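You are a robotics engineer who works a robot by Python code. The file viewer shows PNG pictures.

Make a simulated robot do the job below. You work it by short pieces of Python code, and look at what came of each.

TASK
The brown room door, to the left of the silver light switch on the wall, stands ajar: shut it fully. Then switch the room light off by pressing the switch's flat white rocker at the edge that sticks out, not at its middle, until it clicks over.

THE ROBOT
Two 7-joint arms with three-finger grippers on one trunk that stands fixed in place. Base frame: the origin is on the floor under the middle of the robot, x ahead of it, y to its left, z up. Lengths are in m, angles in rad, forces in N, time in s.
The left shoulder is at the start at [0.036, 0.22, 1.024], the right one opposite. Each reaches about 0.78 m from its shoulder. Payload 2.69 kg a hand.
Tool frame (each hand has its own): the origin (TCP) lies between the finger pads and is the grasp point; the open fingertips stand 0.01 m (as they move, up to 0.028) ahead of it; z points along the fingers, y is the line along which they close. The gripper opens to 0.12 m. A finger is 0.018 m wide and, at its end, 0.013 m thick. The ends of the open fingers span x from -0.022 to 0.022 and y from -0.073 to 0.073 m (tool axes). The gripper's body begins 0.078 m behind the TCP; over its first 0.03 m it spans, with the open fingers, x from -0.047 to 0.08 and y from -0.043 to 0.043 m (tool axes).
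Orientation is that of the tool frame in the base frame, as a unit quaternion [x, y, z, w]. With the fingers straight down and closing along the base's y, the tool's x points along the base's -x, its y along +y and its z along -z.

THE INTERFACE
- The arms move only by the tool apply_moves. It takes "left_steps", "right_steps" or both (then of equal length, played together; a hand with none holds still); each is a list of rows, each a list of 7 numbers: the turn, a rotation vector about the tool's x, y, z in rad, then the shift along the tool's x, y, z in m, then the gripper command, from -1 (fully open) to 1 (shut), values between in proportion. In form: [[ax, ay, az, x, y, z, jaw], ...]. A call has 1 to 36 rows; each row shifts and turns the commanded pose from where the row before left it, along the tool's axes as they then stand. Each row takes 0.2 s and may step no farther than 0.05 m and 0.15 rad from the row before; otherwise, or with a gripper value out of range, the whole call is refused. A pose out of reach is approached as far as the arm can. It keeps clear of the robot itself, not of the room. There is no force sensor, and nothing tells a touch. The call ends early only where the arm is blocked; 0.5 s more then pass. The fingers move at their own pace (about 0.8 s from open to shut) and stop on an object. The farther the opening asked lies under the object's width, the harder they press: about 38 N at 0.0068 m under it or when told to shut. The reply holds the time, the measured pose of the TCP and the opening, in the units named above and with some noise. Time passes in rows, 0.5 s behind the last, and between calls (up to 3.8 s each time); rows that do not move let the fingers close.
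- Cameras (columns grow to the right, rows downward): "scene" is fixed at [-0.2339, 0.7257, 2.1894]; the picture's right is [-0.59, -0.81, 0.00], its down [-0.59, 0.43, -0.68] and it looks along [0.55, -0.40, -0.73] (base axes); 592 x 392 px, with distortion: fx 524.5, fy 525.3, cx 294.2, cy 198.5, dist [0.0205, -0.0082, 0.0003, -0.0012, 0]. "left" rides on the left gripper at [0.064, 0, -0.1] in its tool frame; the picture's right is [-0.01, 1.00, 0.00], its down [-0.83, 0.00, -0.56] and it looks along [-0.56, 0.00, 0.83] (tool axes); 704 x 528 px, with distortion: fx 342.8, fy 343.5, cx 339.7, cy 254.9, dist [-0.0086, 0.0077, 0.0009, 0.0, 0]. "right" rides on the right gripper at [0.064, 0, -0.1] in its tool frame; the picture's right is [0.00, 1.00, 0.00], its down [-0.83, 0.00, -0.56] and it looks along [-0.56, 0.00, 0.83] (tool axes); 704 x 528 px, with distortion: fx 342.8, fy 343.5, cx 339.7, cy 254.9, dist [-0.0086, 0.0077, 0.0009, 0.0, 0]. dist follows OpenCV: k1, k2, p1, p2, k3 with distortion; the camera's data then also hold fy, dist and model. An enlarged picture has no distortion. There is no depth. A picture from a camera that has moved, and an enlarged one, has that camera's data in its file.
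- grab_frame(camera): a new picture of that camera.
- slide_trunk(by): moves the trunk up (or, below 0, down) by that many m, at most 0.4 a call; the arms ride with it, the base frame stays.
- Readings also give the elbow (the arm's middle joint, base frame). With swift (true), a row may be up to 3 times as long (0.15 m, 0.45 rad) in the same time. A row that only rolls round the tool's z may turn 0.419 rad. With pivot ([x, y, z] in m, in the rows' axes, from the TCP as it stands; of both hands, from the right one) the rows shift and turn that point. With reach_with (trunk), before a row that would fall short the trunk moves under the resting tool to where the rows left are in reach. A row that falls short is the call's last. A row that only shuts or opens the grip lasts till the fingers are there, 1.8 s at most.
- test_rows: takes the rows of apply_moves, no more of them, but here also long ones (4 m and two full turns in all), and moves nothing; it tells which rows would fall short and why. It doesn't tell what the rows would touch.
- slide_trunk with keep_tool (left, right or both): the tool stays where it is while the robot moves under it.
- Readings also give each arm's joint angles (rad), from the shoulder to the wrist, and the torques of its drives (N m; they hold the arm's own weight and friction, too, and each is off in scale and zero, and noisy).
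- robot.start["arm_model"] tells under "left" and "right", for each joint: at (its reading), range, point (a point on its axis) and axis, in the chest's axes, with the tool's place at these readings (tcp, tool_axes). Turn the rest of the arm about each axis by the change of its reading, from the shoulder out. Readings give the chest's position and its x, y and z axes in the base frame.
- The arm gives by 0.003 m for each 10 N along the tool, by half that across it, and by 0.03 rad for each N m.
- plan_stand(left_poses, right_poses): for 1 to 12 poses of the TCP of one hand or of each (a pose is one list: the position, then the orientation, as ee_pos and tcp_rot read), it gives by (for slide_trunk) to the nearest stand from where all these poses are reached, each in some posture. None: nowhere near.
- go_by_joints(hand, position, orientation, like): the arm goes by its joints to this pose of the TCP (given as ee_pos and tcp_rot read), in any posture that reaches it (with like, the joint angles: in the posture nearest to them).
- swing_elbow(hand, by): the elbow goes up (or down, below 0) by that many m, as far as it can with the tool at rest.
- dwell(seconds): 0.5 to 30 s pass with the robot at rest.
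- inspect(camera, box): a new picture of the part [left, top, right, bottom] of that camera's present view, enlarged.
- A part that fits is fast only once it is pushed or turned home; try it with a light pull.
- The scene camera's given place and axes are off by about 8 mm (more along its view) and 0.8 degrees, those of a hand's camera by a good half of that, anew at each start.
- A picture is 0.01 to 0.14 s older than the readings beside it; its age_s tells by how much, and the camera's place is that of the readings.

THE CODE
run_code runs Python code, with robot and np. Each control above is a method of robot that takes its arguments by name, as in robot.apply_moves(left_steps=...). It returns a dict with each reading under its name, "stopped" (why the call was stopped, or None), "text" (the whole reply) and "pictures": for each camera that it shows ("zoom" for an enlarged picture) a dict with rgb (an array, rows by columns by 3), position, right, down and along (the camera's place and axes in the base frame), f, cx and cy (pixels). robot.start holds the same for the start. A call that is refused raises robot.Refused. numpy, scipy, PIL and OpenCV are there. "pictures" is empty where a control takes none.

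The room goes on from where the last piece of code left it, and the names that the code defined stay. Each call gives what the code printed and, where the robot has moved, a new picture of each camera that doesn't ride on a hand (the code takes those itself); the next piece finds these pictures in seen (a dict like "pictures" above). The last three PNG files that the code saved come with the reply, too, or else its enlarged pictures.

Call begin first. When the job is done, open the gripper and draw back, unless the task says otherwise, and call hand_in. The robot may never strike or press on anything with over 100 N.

Request:
begin()

```text
The code runs in /workdir/runs/start0.
t: 0.0
left_ee_pos: [0.3393, 0.22, 1.1427]
left_tcp_rot: [-0.001, 1.0, 0.0, 0.002]
left_finger_gap: 0.12
left_joint angles: [2.96, 0.674, 1.253, 1.461, -0.792, -2.011, 0.836]
left_joint torques: [8.08, -3.92, 4.51, -2.89, -0.11, -0.07, -0.06]
left_elbow: [0.1664, 0.3816, 1.2315]
right_ee_pos: [0.3441, -0.2201, 1.1381]
right_tcp_rot: [0.0, 1.0, 0.0, 0.0]
right_finger_gap: 0.12
right_joint angles: [2.96, 0.668, 1.22, 1.466, -0.796, -1.984, 0.817]
right_joint torques: [10.61, -2.6, 5.13, -3.97, -0.01, 0.07, -0.06]
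right_elbow: [0.1651, -0.3794, 1.2336]
trunk travel left (down, up): [-0.389, 0.049]
chest position: [0.0167, 0.0015, 1.0299]
chest axes: [[0.9422, 0.0, -0.3351], [0.0, 1.0, 0.0], [0.3351, 0.0, 0.9422]]
at 0 s; pictures: scene
```

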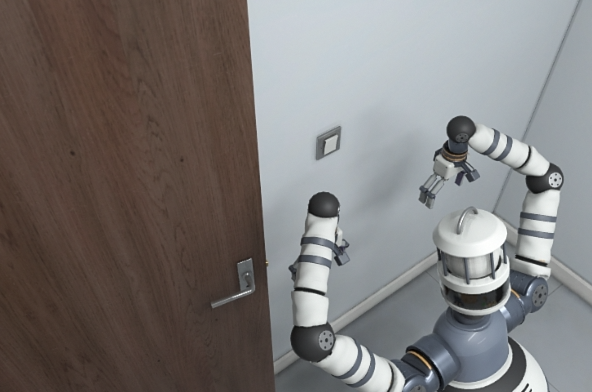

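```python
from PIL import Image
import json
print(robot.start.keys())
print(robot.start['arm_model'])
for k,v in robot.start['pictures'].items():
    print(k,{a:b for a,b in v.items() if a!='rgb'})
for c in ['left','right']:
    r=robot.grab_frame(camera=c)
    p=r['pictures'][c]
    print({a:b for a,b in p.items() if a!='rgb'})
    Image.fromarray(p['rgb']).save(f'{c}.png')
Image.fromarray(robot.start['pictures']['scene']['rgb']).resize((1776,1176),Image.LANCZOS).save('s.png')
```

```text
dict_keys(['stopped', 'text', 't', 'left_ee_pos', 'left_tcp_rot', 'left_finger_gap', 'left_joint angles', 'left_joint torques', 'left_elbow', 'right_ee_pos', 'right_tcp_rot', 'right_finger_gap', 'right_joint angles', 'right_joint torques', 'right_elbow', 'trunk travel left (down, up)', 'chest position', 'chest axes', 'pictures', 'arm_model'])
{'left': {'at': [2.96008, 0.67317, 1.2528, 1.46136, -0.79308, -2.0101, 0.83654], 'range': [[-1.15192, 2.96706], [-0.40143, 2.56563], [-2.56563, 2.56563], [0.03491, 2.51327], [-2.86234, 2.86234], [-2.00713, 2.00713], [-3.00197, 3.00197]], 'point': [[0.02, 0.1542, 0.0], [0.02, 0.2202, 0.0], [0.0323, 0.2747, 0.0672], [0.0729, 0.3808, 0.2388], [0.1123, 0.343, 0.311], [0.1905, 0.2205, 0.4219], [0.209, 0.2204, 0.3702]], 'axis': [[0.0, -1.0, 0.0], [-0.9836, 0.0, 0.1806], [-0.1412, -0.6235, -0.7689], [0.899, 0.2445, -0.3633], [-0.4275, 0.6701, -0.6068], [-0.6985, -0.671, -0.2488], [-0.3376, 0.0024, 0.9413]], 'slides': [False, False, False, False, False, False, False], 'tcp': [0.2649, 0.22, 0.2145], 'tool_axes': [[-0.9413, -0.0012, -0.3376], [-0.0003, 1.0, -0.0027], [0.3376, -0.0024, -0.9413]]}, 'right': {'at': [2.96008, 0.66898, 1.22033, 1.46538, -0.79552, -1.98514, 0.81699], 'range': [[-1.15192, 2.96706], [-0.40143, 2.56563], [-2.56563, 2.56563], [0.03491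, 2.51327], [-2.86234, 2.86234], [-2.00713, 2.00713], [-3.00197, 3.00197]], 'point': [[0.02, -0.1542, 0.0], [0.02, -0.2202, 0.0], [0.0324, -0.2744, 0.0674], [0.0738, -0.38, 0.2392], [0.1156, -0.3422, 0.31], [0.1989, -0.2202, 0.4177], [0.2173, -0.2202, 0.3659]], 'axis': [[0.0, -1.0, 0.0], [0.9836, 0.0, -0.1806], [0.1417, -0.6201, 0.7716], [-0.8853, 0.2693, 0.379], [0.4553, 0.6674, 0.5893], [0.687, -0.6844, 0.2444], [0.3351, -0.0001, -0.9422]], 'slides': [False, False, False, False, False, False, False], 'tcp': [0.2727, -0.2202, 0.2101], 'tool_axes': [[-0.9422, -0.0001, -0.3351], [0.0, 1.0, -0.0001], [0.3351, -0.0001, -0.9422]]}}
scene {'position': array([-0.2339,  0.7257,  2.1894]), 'right': array([-0.5923, -0.8057,  0.    ]), 'down': array([-0.5882,  0.4324, -0.6834]), 'along': array([ 0.5507, -0.4048, -0.73  ]), 'f': 524.5, 'cx': 294.2, 'cy': 198.5, 'fy': 525.3, 'dist': array([ 0.0205, -0.0082,  0.0003, -0.0012,  0.    ]), 'model': 'radial', 'age_s': 0.103}
right {'position': array([ 0.2807, -0.2187,  1.2374]), 'right': array([-4.4e-03,  1.0e+00, -6.0e-04]), 'down': array([0.8313, 0.004 , 0.5558]), 'along': array([ 0.5558,  0.002 , -0.8313]), 'f': 342.8, 'cx': 339.7, 'cy': 254.9, 'fy': 343.5, 'dist': array([-0.0086,  0.0077,  0.0009,  0.    ,  0.    ]), 'model': 'radial', 'age_s': 0.035}
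left {'position': array([0.2748, 0.2208, 1.2438]), 'right': array([ 0.0021,  1.    , -0.003 ]), 'down': array([ 8.295e-01, -1.000e-04,  5.583e-01]), 'along': array([ 0.5583, -0.0037, -0.8295]), 'f': 342.8, 'cx': 339.7, 'cy': 254.9, 'fy': 343.5, 'dist': array([-0.0086,  0.0077,  0.0009,  0.    ,  0.    ]), 'model': 'radial', 'age_s': 0.027}
{'position': array([0.2748, 0.2208, 1.2438]), 'right': array([ 0.0021,  1.    , -0.003 ]), 'down': array([ 8.295e-01, -1.000e-04,  5.583e-01]), 'along': array([ 0.5583, -0.0037, -0.8295]), 'f': 342.8, 'cx': 339.7, 'cy': 254.9, 'fy': 343.5, 'dist': array([-0.0086,  0.0077,  0.0009,  0.    ,  0.    ]), 'model': 'radial', 'age_s': 0.027}
{'position': array([ 0.2807, -0.2187,  1.2374]), 'right': array([-4.4e-03,  1.0e+00, -6.0e-04]), 'down': array([0.8313, 0.004 , 0.5558]), 'along': array([ 0.5558,  0.002 , -0.8313]), 'f': 342.8, 'cx': 339.7, 'cy': 254.9, 'fy': 343.5, 'dist': array([-0.0086,  0.0077,  0.0009,  0.    ,  0.    ]), 'model': 'radial', 'age_s': 0.035}
at 0 s; pictures: left.png, right.png, s.png
```

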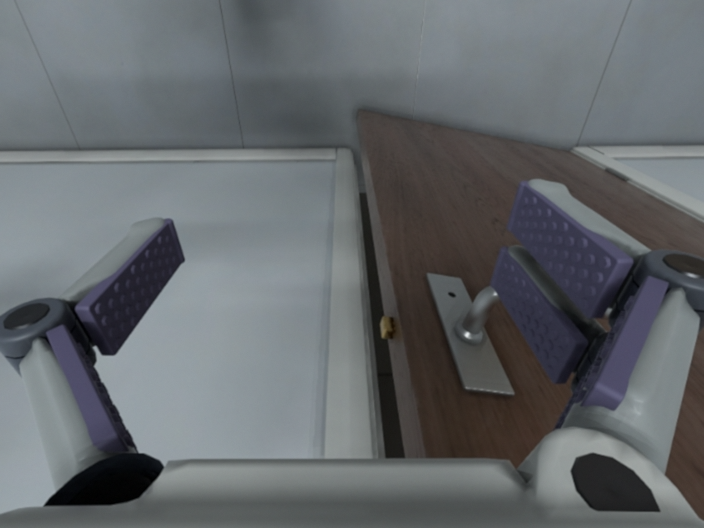

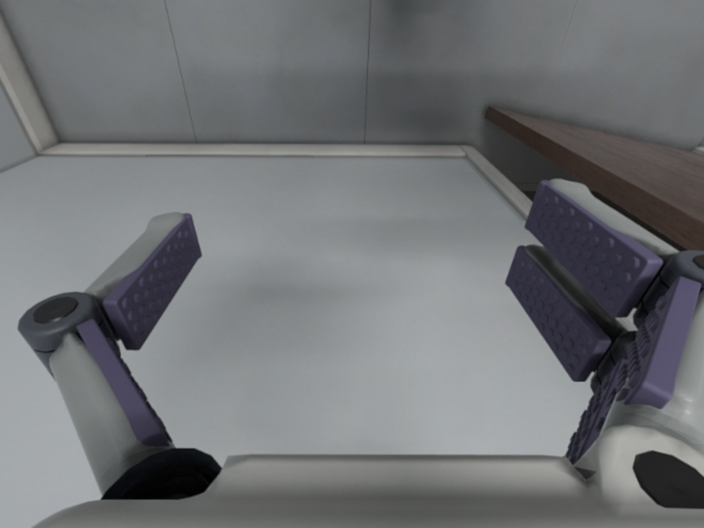

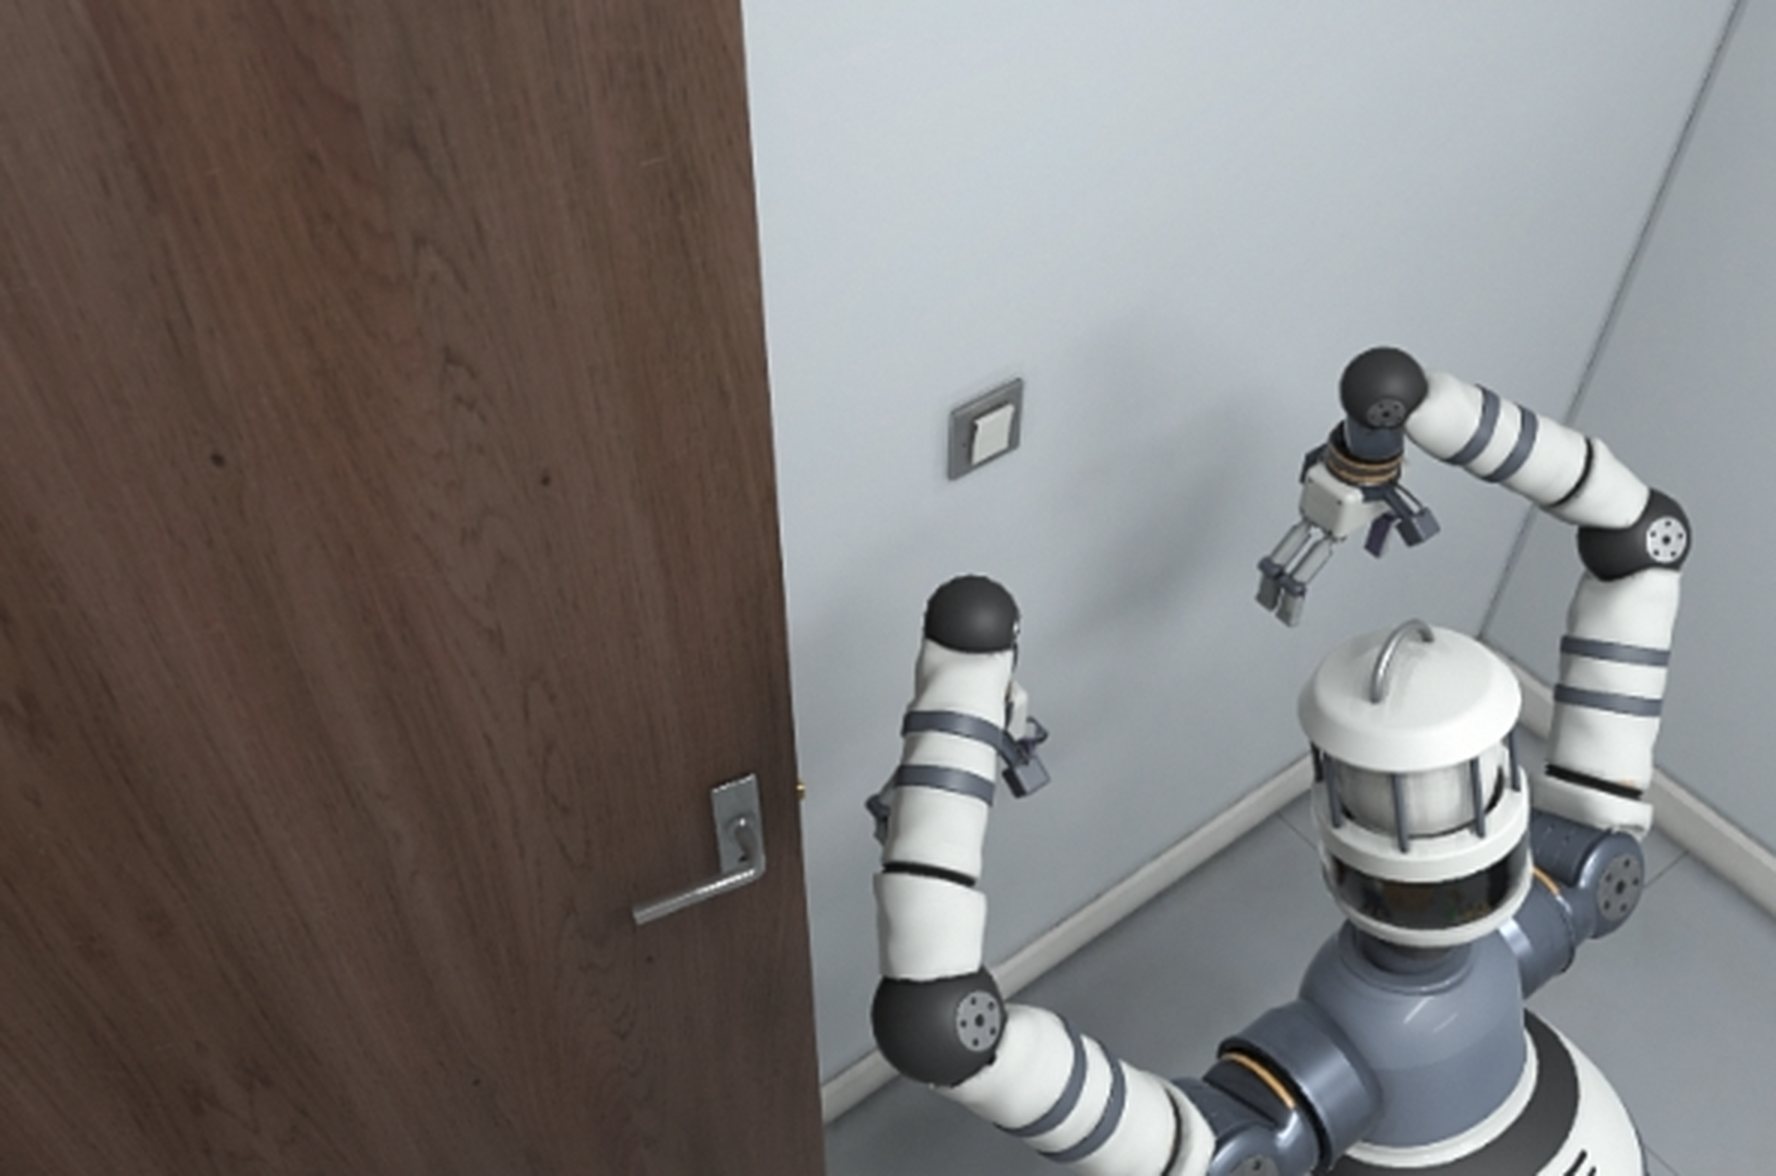

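```python
import cv2
from scipy.spatial.transform import Rotation as R
def ray(p,u,v):
    K=np.array([[p['f'],0,p['cx']],[0,p.get('fy',p['f']),p['cy']],[0,0,1]])
    d=np.array(p.get('dist',np.zeros(5)),float)
    n=cv2.undistortPoints(np.array([[[u,v]]],float),K,d)[0,0]
    w=p['right']*n[0]+p['down']*n[1]+p['along']
    return np.array(p['position']),w/np.linalg.norm(w)
def onplane(p,u,v,ax,val):
    o,w=ray(p,u,v); return o+w*(val-o[ax])/w[ax]
def tri(*obs):
    A=np.zeros((3,3));b=np.zeros(3);rs=[]
    for p,u,v in obs:
        o,w=ray(p,u,v);M=np.eye(3)-np.outer(w,w);A+=M;b+=M@o;rs.append((o,M))
    X=np.linalg.solve(A,b)
    return X.round(4),[round(float(np.linalg.norm(M@(X-o))),4) for o,M in rs]
def proj(p,X):
    d=np.array(X)-p['position'];c=np.array([d@p['right'],d@p['down'],d@p['along']])
    K=np.array([[p['f'],0,p['cx']],[0,p.get('fy',p['f']),p['cy']],[0,0,1]])
    return cv2.projectPoints(c[None],np.zeros(3),np.zeros(3),K,np.array(p.get('dist',np.zeros(5)),float))[0][0,0]
S0=robot.start['pictures']['scene'];L0=robot.grab_frame(camera='left')['pictures']['left'];R0=robot.grab_frame(camera='right')['pictures']['right']
print('wall floor L',onplane(L0,100,151,2,0),onplane(L0,340,149,2,0),onplane(L0,650,147,2,0))
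print('wall floor R',onplane(R0,60,144,2,0),onplane(R0,460,146,2,0))
print('door bottom',onplane(L0,360,109,2,0.01),onplane(L0,572,151,2,0.01),onplane(R0,489,106,2,0.01),onplane(R0,484,116,2,0.01))
print('latch',tri((S0,800/3,790/3),(L0,387,327)))
print('plate top',tri((S0,755/3,773/3),(L0,465,391)),tri((S0,711/3,790/3),(L0,515,395)))
Image.fromarray(L0['rgb'][230:460,330:600]).resize((1080,920),Image.LANCZOS).save('a.png')
z=robot.inspect(camera='scene',box=[300,115,360,170])
Image.fromarray(z['pictures']['zoom']['rgb']).save('b.png')
z=robot.inspect(camera='scene',box=[195,240,295,320])
Image.fromarray(z['pictures']['zoom']['rgb']).save('c.png')
```

```text
wall floor L [ 0.65496129 -0.65863329  0.        ] [ 6.49919509e-01  2.17332857e-01 -2.22044605e-16] [0.64291169 1.33495642 0.        ]
wall floor R [ 0.63526501 -1.21900277  0.        ] [6.36599040e-01 2.13819325e-01 2.22044605e-16]
door bottom [0.51201289 0.28516565 0.01      ] [0.65394962 1.05384426 0.01      ] [0.50045311 0.28108574 0.01      ] [0.53219545 0.27185809 0.01      ]
latch (array([0.5171, 0.2692, 0.9997]), [0.0068, 0.0068])
plate top (array([0.5061, 0.3203, 1.0783]), [0.0067, 0.0067]) (array([0.514 , 0.3614, 1.0768]), [0.0061, 0.0061])
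at 0 s; pictures: a.png, b.png, c.png
```

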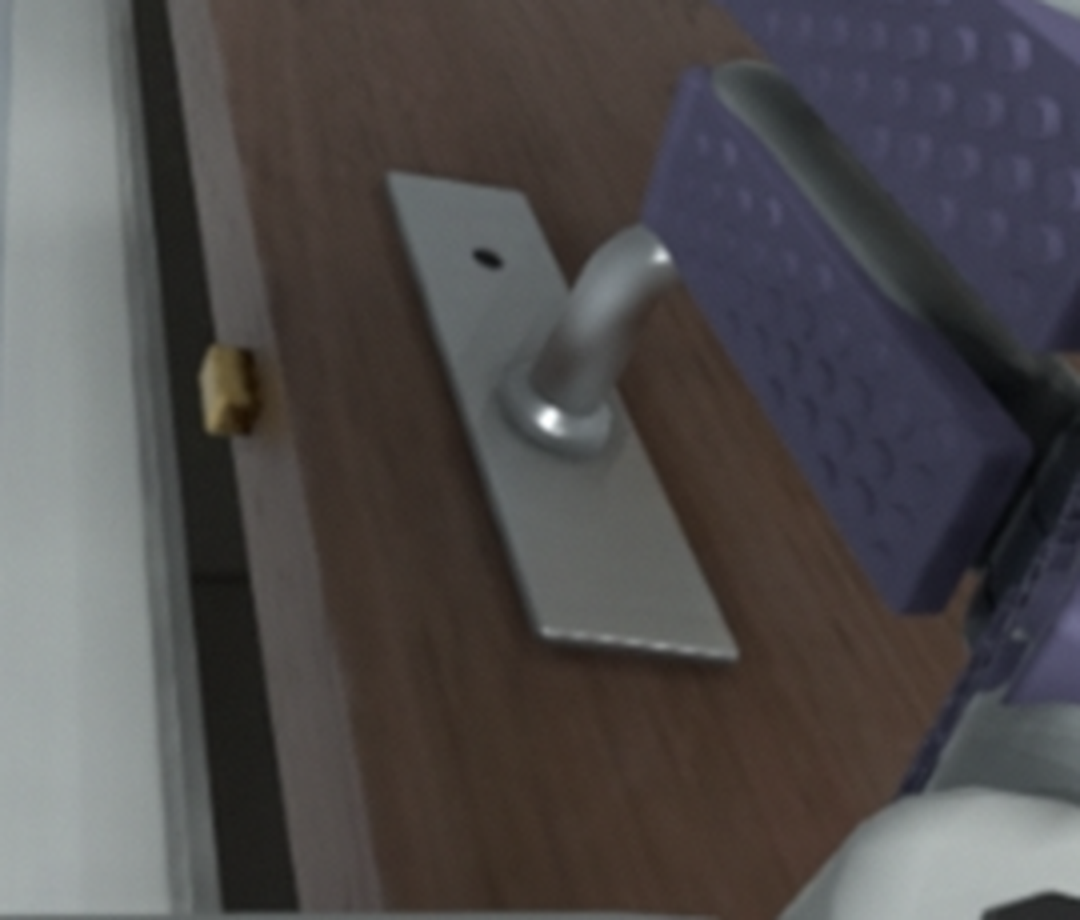

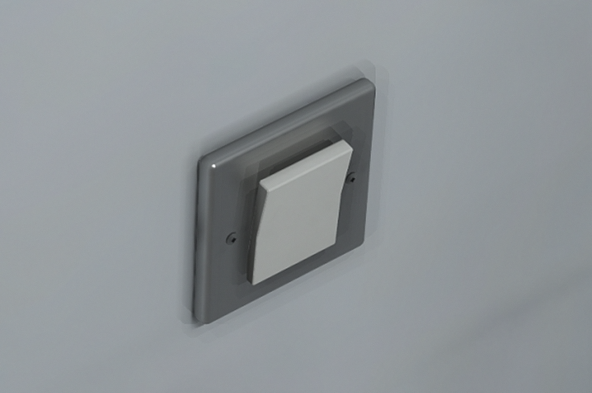

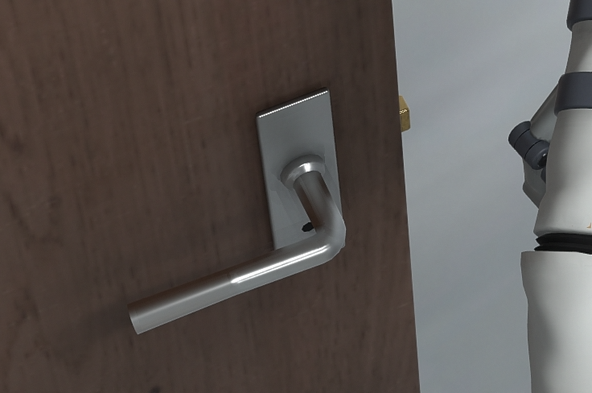

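```python
print('switch',onplane(S0,331,144,0,0.645))
last=robot.grab_frame(camera='scene')
def st(r=None):
    global last
    if r is not None: last=r
    return last
def pose(h,r=None):
    r=r or last
    return np.array(r[h+'_ee_pos']),R.from_quat(r[h+'_tcp_rot'])
def frame(z,xhint):
    z=np.array(z,float);z/=np.linalg.norm(z);x=np.array(xhint,float);x-=z*(x@z);x/=np.linalg.norm(x)
    return R.from_matrix(np.c_[x,np.cross(z,x),z])
def rows_to(p0,R0_,p1,R1,jaw,step=0.03,astep=0.12,n=None):
    rv=(R0_.inv()*R1).as_rotvec();d=np.array(p1)-p0
    n=n or max(1,int(np.ceil(max(np.linalg.norm(d)/step,np.linalg.norm(rv)/astep))))
    rows=[];Rc=R0_
    for i in range(n):
        rows.append([*map(float,rv/n),*map(float,Rc.inv().apply(d/n)),jaw]);Rc=Rc*R.from_rotvec(rv/n)
    return rows
def show(r,hs=('left','right')):
    print('t',r['t'],'stopped',r['stopped'])
    for h in hs:
        p,Q=pose(h,r);print(h,p,'z',Q.as_matrix()[:,2].round(3),'x',Q.as_matrix()[:,0].round(3),'gap',r[h+'_finger_gap'],'\n  q',r[h+'_joint angles'],'tq',r[h+'_joint torques'],'elb',r[h+'_elbow'])
    print('chest',r['chest position'])
print(last.keys())
for h,tp in [('left',[0.42,0.33,1.2]),('right',[0.42,-0.12,1.2])]:
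    p,Q=pose(h)
    rows=rows_to(p,Q,tp,frame([1,0,-0.15],[0,0,-1]),-1)
    print(h,len(rows),robot.test_rows(**{h+'_steps':rows})['text'])
```

```text
switch [ 0.645      -0.05460651  1.17339682]
dict_keys(['stopped', 'text', 'taken', 'pictures'])
Traceback (most recent call last):
  File "code3", line 28, in <module>
    p,Q=pose(h)
        ~~~~^^^
  File "code3", line 10, in pose
    return np.array(r[h+'_ee_pos']),R.from_quat(r[h+'_tcp_rot'])
                    ~^^^^^^^^^^^^^
KeyError: 'left_ee_pos'
at 0 s; pictures: none, as the robot has not moved
```

```python
last=robot.start
for h,tp in [('left',[0.42,0.33,1.2]),('right',[0.42,-0.12,1.2])]:
    p,Q=pose(h)
    rows=rows_to(p,Q,tp,frame([1,0,-0.15],[0,0,-1]),-1)
    print(h,len(rows),robot.test_rows(**{h+'_steps':rows})['text'])
```

```text
left 12 every row is in reach
right 12 every row is in reach
at 0 s; pictures: scene
```

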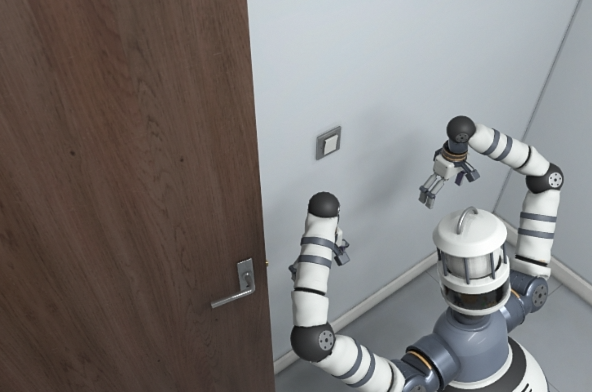

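```python
def go(h,tp,TR,jaw,step=0.03,astep=0.12,n=None,test=True):
    p,Q=pose(h)
    rows=rows_to(p,Q,tp,TR,jaw,step,astep,n)
    if test:
        t=robot.test_rows(**{h+'_steps':rows})['text']
        if 'every row is in reach' not in t:
            print('NOT MOVED',t);return None
    r=robot.apply_moves(**{h+'_steps':rows});st(r);show(r,[h]);return r
def pic(c,name=None):
    p=robot.grab_frame(camera=c)['pictures'][c]
    Image.fromarray(p['rgb']).save((name or c)+'.png');return p
def zoom(c,box,name='zoom'):
    p=robot.inspect(camera=c,box=[int(b) for b in box])['pictures']['zoom']
    Image.fromarray(p['rgb']).save(name+'.png');return p
go('right',[0.47,-0.18,1.13],frame([1,0.25,-0.3],[0,0,-1]),-1)
R1=pic('right')
print({a:b for a,b in R1.items() if a!='rgb'})
```

```text
t 2.8 stopped None
right [ 0.4701 -0.181   1.1292] z [ 0.932  0.234 -0.278] x [-0.27  -0.067 -0.961] gap 0.12 
  q [2.473, 1.117, 1.635, 2.293, -2.112, -1.131, 1.14] tq [9.54, -2.27, 6.92, -3.13, -1.19, 0.69, 0.03] elb [0.1636, -0.4696, 1.11]
chest [0.018, -0.0012, 1.0313]
{'position': array([ 0.3592, -0.2081,  1.0953]), 'right': array([-0.2471,  0.969 , -0.0032]), 'down': array([-0.2956, -0.0722,  0.9526]), 'along': array([0.9228, 0.2362, 0.3043]), 'f': 342.8, 'cx': 339.7, 'cy': 254.9, 'fy': 343.5, 'dist': array([-0.0086,  0.0077,  0.0009,  0.    ,  0.    ]), 'model': 'radial', 'age_s': 0.044}
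at 3 s; pictures: scene, right.png
```

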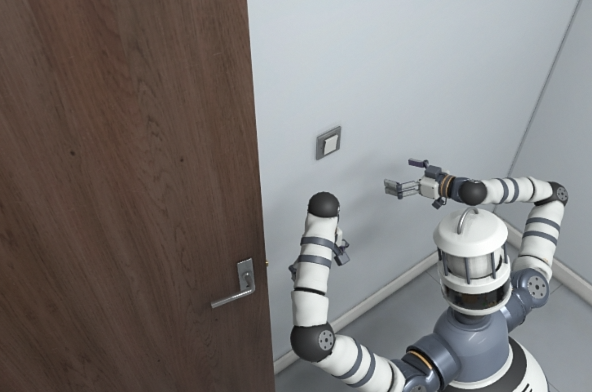

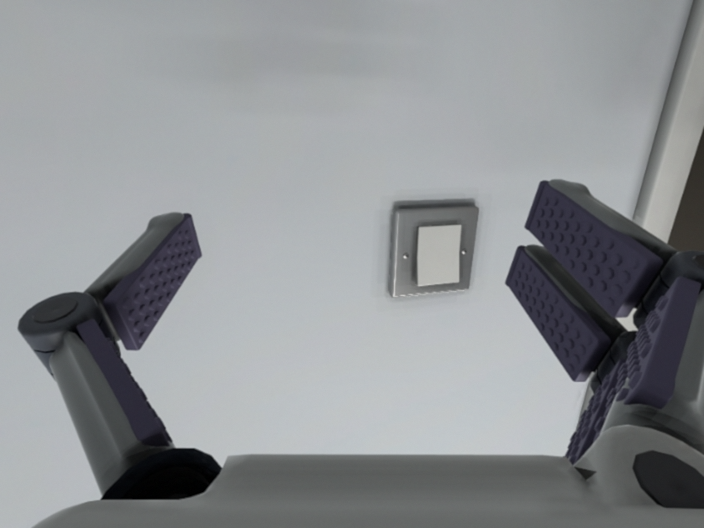

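```python
ZR1=zoom('right',[354,190,514,310],'zr1')
print({a:b for a,b in ZR1.items() if a!='rgb'},ZR1['rgb'].shape)
ZS1=zoom('scene',[300,122,360,162],'zs1')
print({a:b for a,b in ZS1.items() if a!='rgb'},ZS1['rgb'].shape)
go('left',[0.42,0.33,1.18],frame([1,0,-0.15],[0,0,-1]),-1)
L1=pic('left')
```

```text
{'position': array([ 0.3592, -0.2081,  1.0953]), 'right': array([-0.2471,  0.969 , -0.0032]), 'down': array([-0.2956, -0.0722,  0.9526]), 'along': array([0.9228, 0.2362, 0.3043]), 'f': 1498.6, 'cx': -61.2, 'cy': 284.1, 'age_s': 0.044} (525, 704, 3)
{'position': array([-0.2339,  0.7257,  2.1894]), 'right': array([-0.5923, -0.8057,  0.    ]), 'down': array([-0.5882,  0.4324, -0.6834]), 'along': array([ 0.5507, -0.4048, -0.73  ]), 'f': 5153.1, 'cx': -55.8, 'cy': 750.6, 'age_s': 0.045} (393, 592, 3)
t 5.6 stopped None
left [0.4202 0.329  1.1818] z [ 0.989  0.    -0.15 ] x [-0.15   0.003 -0.989] gap 0.12 
  q [2.677, 1.494, 1.677, 2.321, -2.002, -1.21, 0.901] tq [5.54, -7.19, 5.56, -3.03, -1.21, 0.75, -0.21] elb [0.0718, 0.5053, 1.0572]
chest [0.0173, 0.0011, 1.0284]
at 6 s; pictures: scene, zr1.png, zs1.png, left.png
```

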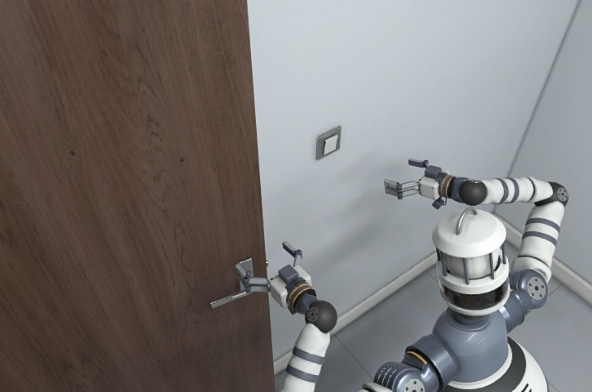

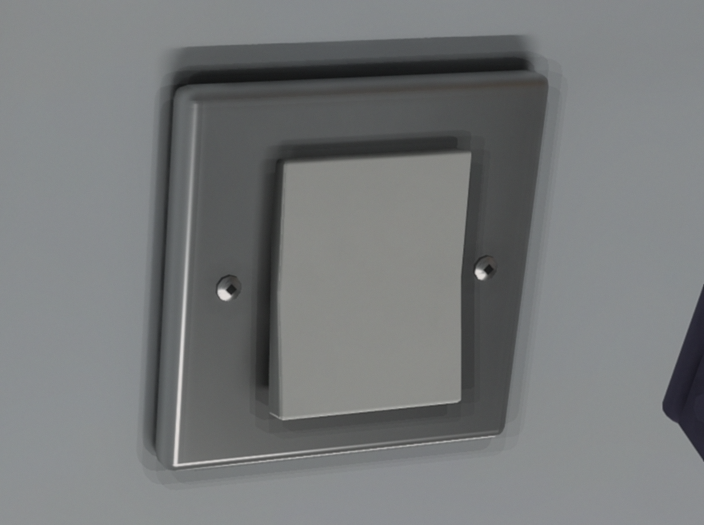

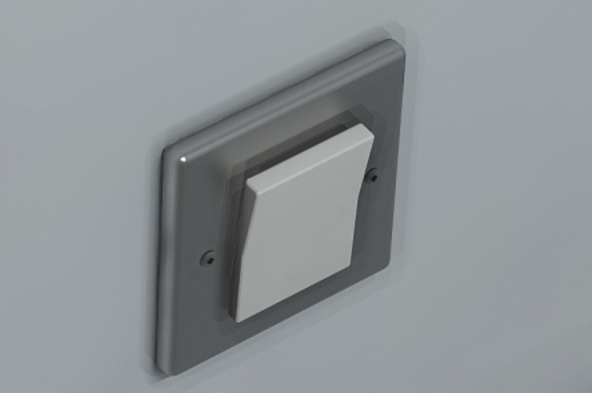

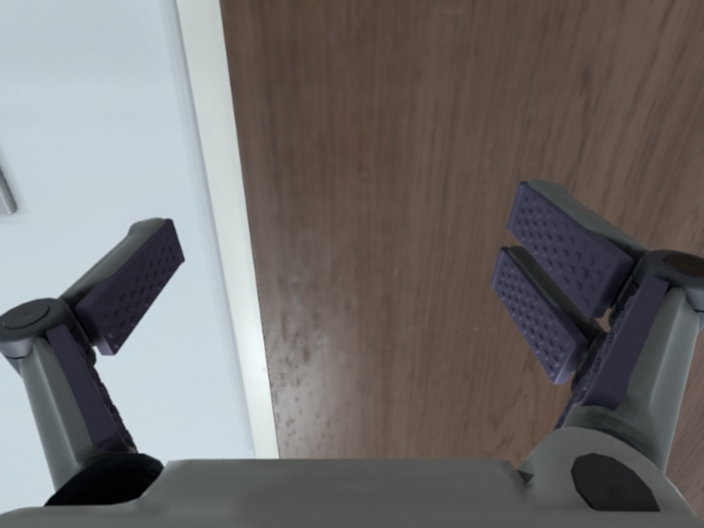

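```python
for n,a,b in [('top+y',(461,401),(254,193)),('top-y',(283,419),(375,136)),('bot+y',(471,152),(238,322)),('bot-y',(284,160),(351,264)),('scr+y',(486,268),(208,259)),('scr-y',(229,288),(372,175))]:
    print(n,tri((ZR1,*a),(ZS1,*b)))
r=robot.apply_moves(left_steps=[[0,0,0,0,0,0,1]]);st(r);show(r,['left'])
L2=pic('left')
go('right',[0.49,-0.02,1.0],frame([0.7,0.7,-0.35],[0,0,-1]),-1)
R2=pic('right')
```

```text
top+y (array([ 0.6261, -0.0191,  1.2172]), [0.0031, 0.0031])
top-y (array([ 0.6247, -0.063 ,  1.2168]), [0.0026, 0.0026])
bot+y (array([ 0.6316, -0.02  ,  1.1628]), [0.003, 0.003])
bot-y (array([ 0.6317, -0.0635,  1.1623]), [0.0027, 0.0027])
scr+y (array([ 0.6352, -0.0104,  1.1901]), [0.0031, 0.0031])
scr-y (array([ 0.635 , -0.0724,  1.1902]), [0.0026, 0.0026])
t 7.0 stopped None
left [0.4198 0.3303 1.1805] z [ 0.99  -0.003 -0.144] x [-0.144  0.    -0.99 ] gap 0.0002 
  q [2.677, 1.499, 1.676, 2.323, -2.005, -1.204, 0.902] tq [5.54, -7.24, 5.34, -2.61, -1.26, 0.73, -0.08] elb [0.07, 0.5101, 1.061]
chest [0.0173, 0.0013, 1.0284]
t 8.9 stopped None
right [ 0.4893 -0.0206  1.0014] z [ 0.668  0.665 -0.333] x [-0.237 -0.233 -0.943] gap 0.12 
  q [2.183, 0.845, 1.457, 2.162, -2.361, -0.599, 1.084] tq [12.58, -0.22, 8.4, -1.62, -0.77, 0.75, 0.04] elb [0.2447, -0.4202, 1.0745]
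chest [0.0172, 0.0012, 1.0285]
at 9 s; pictures: scene, left.png, right.png
```

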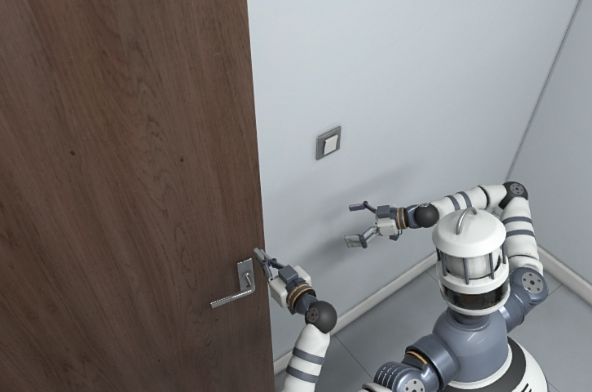

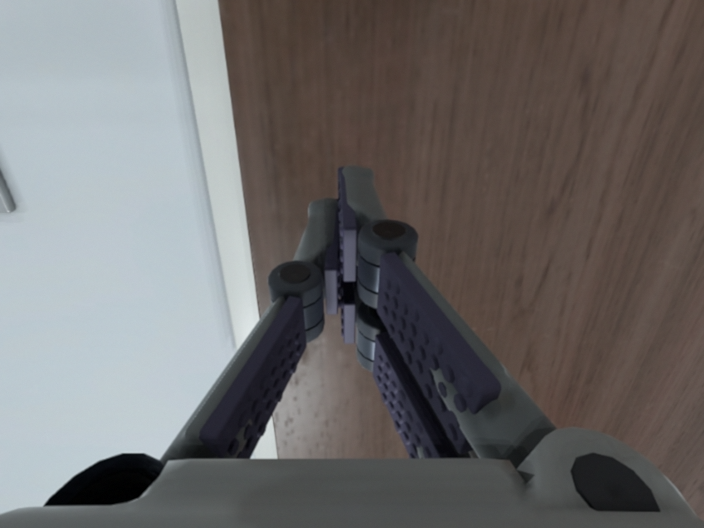

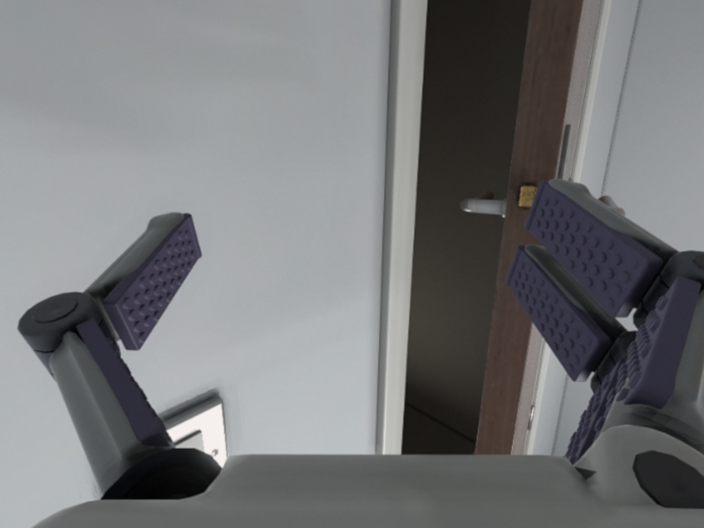

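```python
print('latch',tri((L0,387,327),(R2,527,196)))
def vline(*obs):
    A=np.zeros((2,2));b=np.zeros(2);rs=[]
    for p,u,v in obs:
        o,w=ray(p,u,v);w=w[:2]/np.linalg.norm(w[:2]);M=np.eye(2)-np.outer(w,w);A+=M;b+=M@o[:2];rs.append((o[:2],M))
    X=np.linalg.solve(A,b);return X.round(4),[round(float(np.linalg.norm(M@(X-o))),4) for o,M in rs]
print('door front edge',vline((L2,230,80),(L2,265,360),(R2,574,50),(R2,516,430),(L0,422,440)))
print('door back edge',vline((R2,527,50),(R2,478,430),(L0,403,440)))
print('frame inner',vline((R2,425,50),(R2,403,430),(L0,372,440)))
print('frame outer',vline((R2,400,50),(R2,384,430),(L0,326,440),(L2,187,80)))
ZR2=zoom('right',[380,80,680,305],'zr2')
```

```text
latch (array([0.5181, 0.2669, 1.0016]), [0.0041, 0.0041])
door front edge (array([0.4966, 0.2758]), [0.0012, 0.0013, 0.0005, 0.0008, 0.0028])
door back edge (array([0.5329, 0.2673]), [0.0012, 0.0012, 0.0])
frame inner (array([0.6307, 0.2529]), [0.0001, 0.0001, 0.0])
frame outer (array([0.6281, 0.2044]), [0.0, 0.0003, 0.001, 0.0009])
at 9 s; pictures: zr2.png
```

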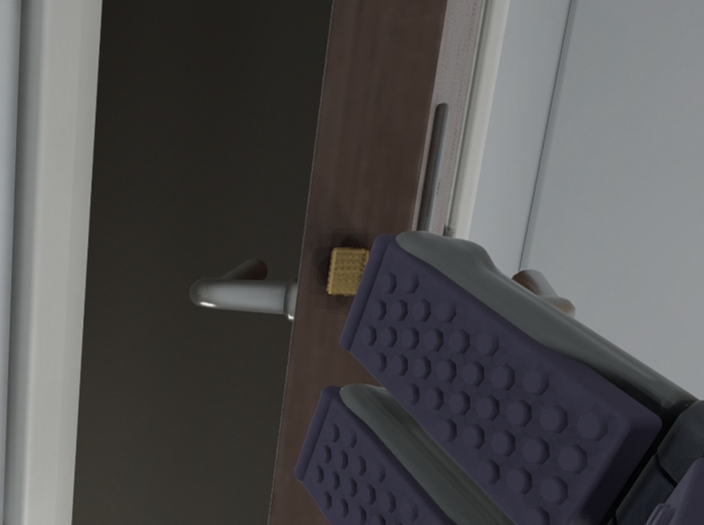

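```python
FL=frame([1,0,-0.05],[0,0,-1])
go('left',[0.475,0.342,1.165],FL,1,step=0.015)
tq0=np.array(last['left_joint torques'])
go('left',[0.56,0.332,1.165],FL,1,step=0.004)
R3=pic('right');L3=pic('left')
```

```text
t 10.1 stopped None
left [0.4742 0.342  1.1643] z [ 0.998 -0.003 -0.057] x [-0.057 -0.003 -0.998] gap 0.0002 
  q [2.552, 1.484, 1.555, 2.248, -2.283, -0.967, 0.997] tq [5.89, -6.43, 6.62, -1.81, -1.28, 0.65, 0.0] elb [0.0816, 0.5106, 1.0538]
chest [0.0174, 0.0013, 1.0284]
t 14.9 stopped None
left [0.5609 0.3335 1.1648] z [ 0.999 -0.004 -0.051] x [-0.051  0.004 -0.999] gap 0.0002 
  q [2.477, 1.248, 1.499, 1.96, -2.403, -0.845, 1.051] tq [8.6, -4.7, 7.42, -1.68, -1.26, 0.54, 0.03] elb [0.1412, 0.484, 1.0783]
chest [0.0206, -0.0005, 1.0245]
at 15 s; pictures: scene, right.png, left.png
```

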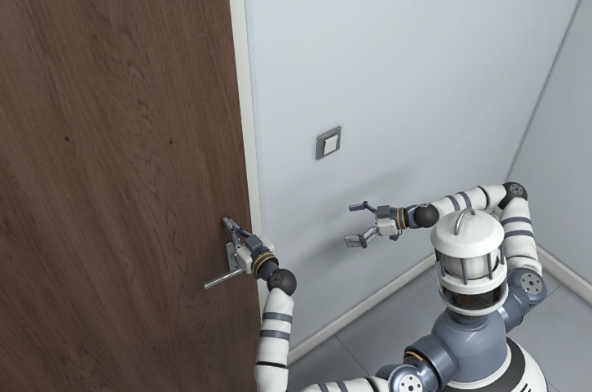

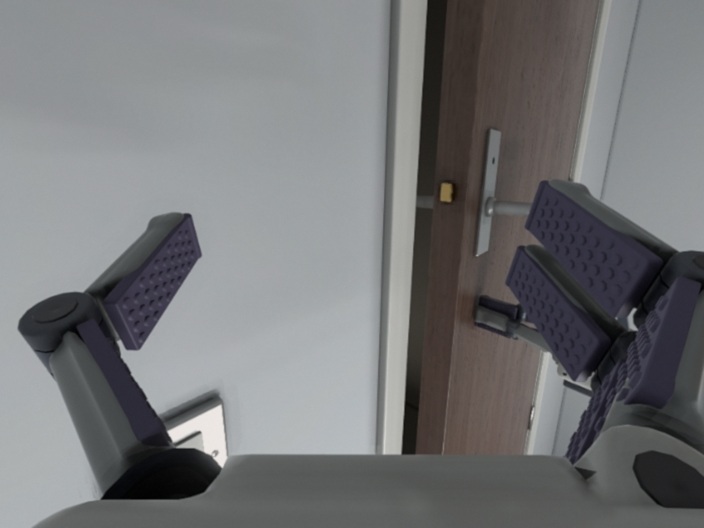

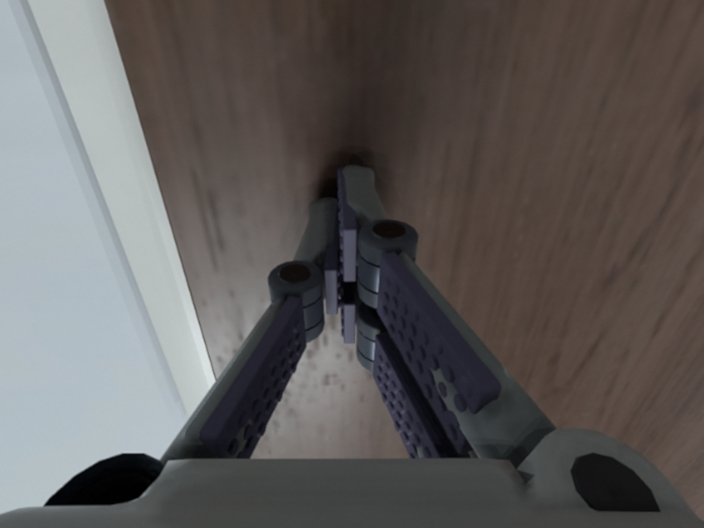

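```python
def jac(h,r):
    m=robot.start['arm_model'][h];q=np.array(r[h+'_joint angles'])-np.array(m['at'])
    T=np.eye(4);ax=[];pt=[]
    for i in range(7):
        a=np.array(m['axis'][i]);a=a/np.linalg.norm(a);p=np.array(m['point'][i])
        ax.append(T[:3,:3]@a);pt.append(T[:3,:3]@p+T[:3,3])
        Ti=np.eye(4);Ti[:3,:3]=R.from_rotvec(a*q[i]).as_matrix();Ti[:3,3]=p-Ti[:3,:3]@p;T=T@Ti
    tcp=T[:3,:3]@np.array(m['tcp'])+T[:3,3]
    C=np.array(r['chest axes']).T
    J=np.array([C@np.cross(ax[i],tcp-pt[i]) for i in range(7)]).T
    return J,C@tcp+np.array(r['chest position'])
def force(h,r,tq0):
    J,_=jac(h,r);return np.linalg.lstsq(J.T,np.array(r[h+'_joint torques'])-tq0,rcond=None)[0].round(1)
print(jac('left',last)[1],last['left_ee_pos'])
tq0=np.array(last['left_joint torques'])
cmd=np.array([0.56,0.332,1.165])
def nudge(h,d,jaw=1,n=2):
    global cmd
    p,Q=pose(h);d=np.array(d,float)
    r=robot.apply_moves(**{h+'_steps':[[0,0,0,*map(float,Q.inv().apply(d/n)),jaw]]*n});st(r);cmd=cmd+d
    F=force(h,r,tq0)
    print('cmd',cmd.round(4),'meas',r[h+'_ee_pos'],'lag',(cmd-np.array(r[h+'_ee_pos'])).round(4),'F',F,r['stopped'],'gap',r[h+'_finger_gap'])
    return r,F
for i in range(6):
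    r,F=nudge('left',[0.007,-0.0003,0])
    if F[0]>20 or r['stopped']:break
R4=pic('right');ZR4=zoom('right',[360,110,560,260],'zr4')
```

```text
[0.56120723 0.33238869 1.16527002] [0.5609, 0.3335, 1.1648]
cmd [0.567  0.3317 1.165 ] meas [0.568, 0.3329, 1.1659] lag [-0.001  -0.0012 -0.0009] F [ 1.3 -1.   0.4] None gap 0.0002
cmd [0.574  0.3314 1.165 ] meas [0.5745, 0.3324, 1.1654] lag [-0.0005 -0.001  -0.0004] F [ 1.8 -0.8  0.6] None gap 0.0002
cmd [0.581  0.3311 1.165 ] meas [0.5814, 0.332, 1.1651] lag [-0.0004 -0.0009 -0.0001] F [ 1.3 -1.   0.8] None gap 0.0002
cmd [0.588  0.3308 1.165 ] meas [0.5876, 0.3327, 1.1661] lag [ 0.0004 -0.0019 -0.0011] F [2.3 0.  0.8] None gap 0.0002
cmd [0.595  0.3305 1.165 ] meas [0.5943, 0.3308, 1.166] lag [ 0.0007 -0.0003 -0.001 ] F [ 0.7 -0.3  0.9] None gap 0.0002
cmd [0.602  0.3302 1.165 ] meas [0.6028, 0.3318, 1.1648] lag [-0.0008 -0.0016  0.0002] F [ 0.9 -0.6  1.6] None gap 0.0002
at 20 s; pictures: scene, right.png, zr4.png
```

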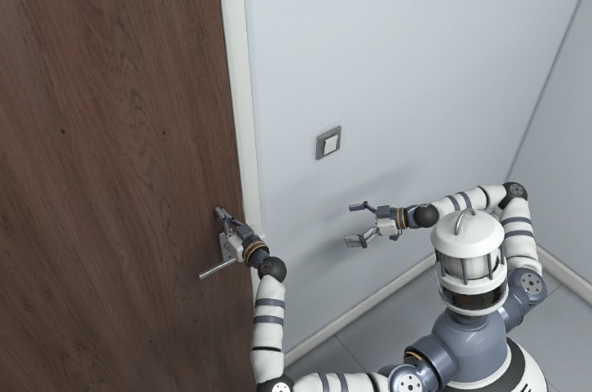

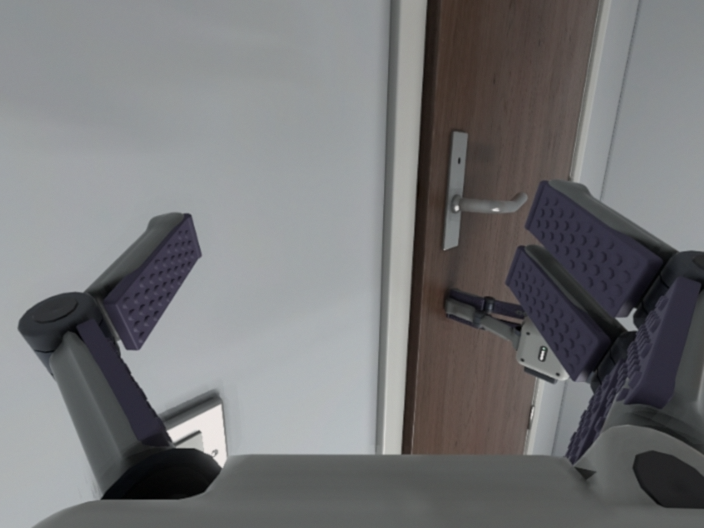

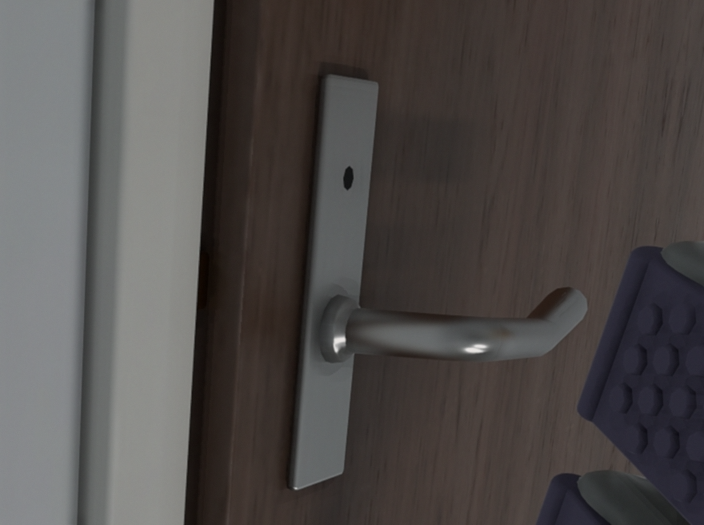

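```python
hist=[]
for i in range(14):
    r,F=nudge('left',[0.0025,0,0],n=1)
    p=robot.inspect(camera='right',box=[390,150,490,225])['pictures']['zoom'];hist.append((cmd[0],F[0],p))
    if F[0]>25 or cmd[0]-r['left_ee_pos'][0]>0.008 or r['stopped']:break
def sheet(ims,name,cols=4,w=352):
    ims=[cv2.resize(i,(w,int(w*i.shape[0]/i.shape[1]))) for i in ims]
    while len(ims)%cols: ims.append(np.zeros_like(ims[0]))
    Image.fromarray(np.vstack([np.hstack(ims[i:i+cols]) for i in range(0,len(ims),cols)])).save(name+'.png')
sheet([h[2]['rgb'] for h in hist],'sheet')
R5=pic('right');L5=pic('left')
```

```text
cmd [0.6045 0.3302 1.165 ] meas [0.6048, 0.3318, 1.1652] lag [-0.0003 -0.0016 -0.0002] F [ 0.9 -0.6  1.2] None gap 0.0002
cmd [0.607  0.3302 1.165 ] meas [0.6073, 0.3322, 1.1667] lag [-0.0003 -0.002  -0.0017] F [-2.9  0.4  0.7] None gap 0.0002
cmd [0.6095 0.3302 1.165 ] meas [0.6074, 0.3322, 1.1667] lag [ 0.0021 -0.002  -0.0017] F [ 6.9 -0.6  3.9] None gap 0.0002
cmd [0.612  0.3302 1.165 ] meas [0.6075, 0.3322, 1.1666] lag [ 0.0045 -0.002  -0.0016] F [10.2 -0.1  4.9] None gap 0.0002
cmd [0.6145 0.3302 1.165 ] meas [0.6077, 0.3322, 1.1666] lag [ 0.0068 -0.002  -0.0016] F [13.3  0.4  6.2] None gap 0.0002
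cmd [0.617  0.3302 1.165 ] meas [0.6082, 0.3316, 1.1655] lag [ 0.0088 -0.0014 -0.0005] F [20.2 -0.7  8.2] None gap 0.0002
at 23 s; pictures: scene, sheet.png, right.png, left.png
```

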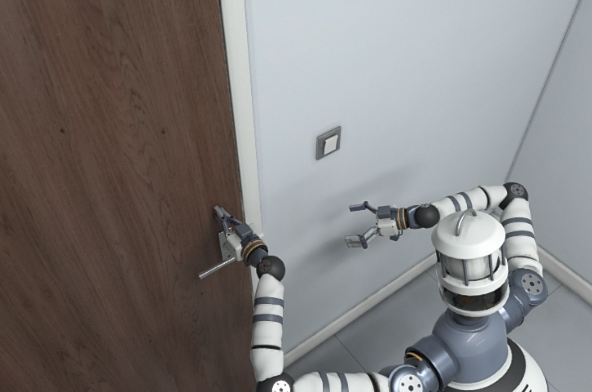

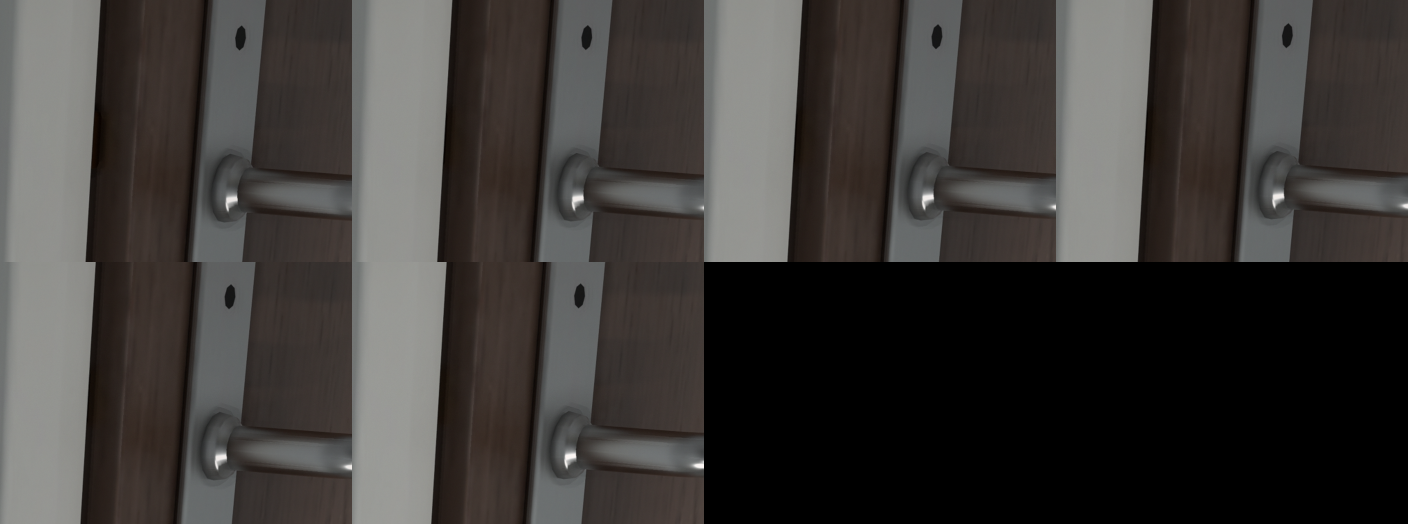

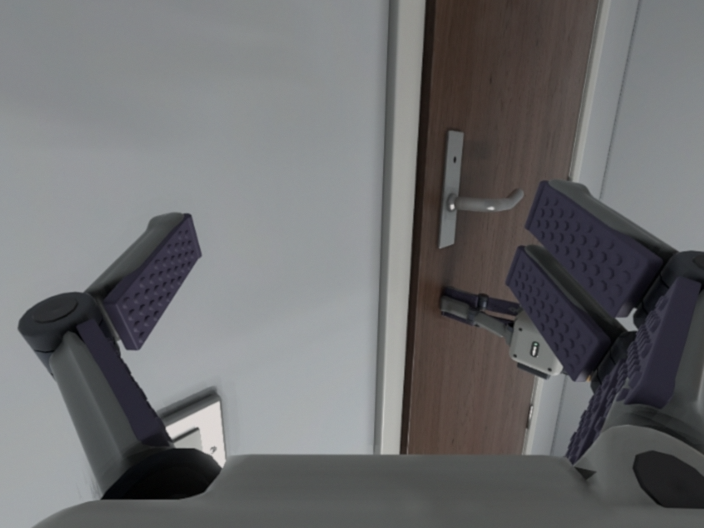

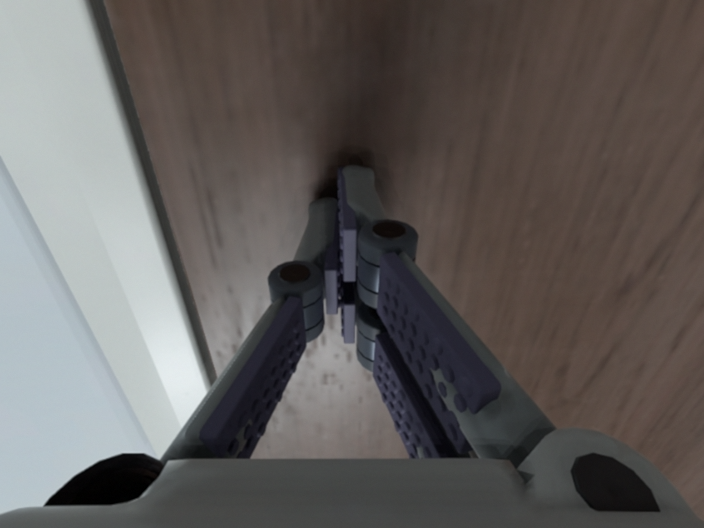

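```python
for i in range(12):
    r,F=nudge('left',[0.0015,0,0],n=1)
    p=robot.inspect(camera='right',box=[390,150,490,225])['pictures']['zoom'];hist.append((cmd[0],F[0],p))
    if F[0]>38 or cmd[0]-r['left_ee_pos'][0]>0.0135 or r['stopped']:break
sheet([h[2]['rgb'] for h in hist[5:]],'sheet')
L6=pic('left');show(last)
```

```text
cmd [0.6185 0.3302 1.165 ] meas [0.6086, 0.3318, 1.1662] lag [ 0.0099 -0.0016 -0.0012] F [18.9 -0.7  8.3] None gap 0.0002
cmd [0.62   0.3302 1.165 ] meas [0.6102, 0.3321, 1.1655] lag [ 0.0098 -0.0019 -0.0005] F [22.7 -0.1  9.5] None gap 0.0002
cmd [0.6215 0.3302 1.165 ] meas [0.6104, 0.3326, 1.165] lag [ 0.0111 -0.0024  0.    ] F [28.6 -1.7 10.3] None gap 0.0002
cmd [0.623  0.3302 1.165 ] meas [0.6107, 0.33, 1.165] lag [0.0123 0.0002 0.    ] F [25.6 -0.3 10. ] None gap 0.0002
cmd [0.6245 0.3302 1.165 ] meas [0.6106, 0.3325, 1.1662] lag [ 0.0139 -0.0023 -0.0012] F [30.4 -1.1 10.6] None gap 0.0002
t 25.7 stopped None
left [0.6106 0.3325 1.1662] z [ 0.999  0.    -0.04 ] x [-0.04   0.003 -0.999] gap 0.0002 
  q [2.419, 1.105, 1.471, 1.74, -2.456, -0.735, 1.072] tq [10.44, -9.08, 9.02, -5.7, -2.61, 1.34, -0.07] elb [0.1759, 0.4681, 1.0859]
right [ 0.4854 -0.0201  1.0019] z [ 0.67   0.665 -0.331] x [-0.234 -0.234 -0.944] gap 0.12 
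  q [2.206, 0.846, 1.464, 2.166, -2.344, -0.604, 1.079] tq [12.99, -0.44, 8.07, -1.81, -0.69, 0.77, 0.01] elb [0.2455, -0.4188, 1.0718]
chest [0.017, 0.0002, 1.0237]
at 26 s; pictures: scene, sheet.png, left.png
```

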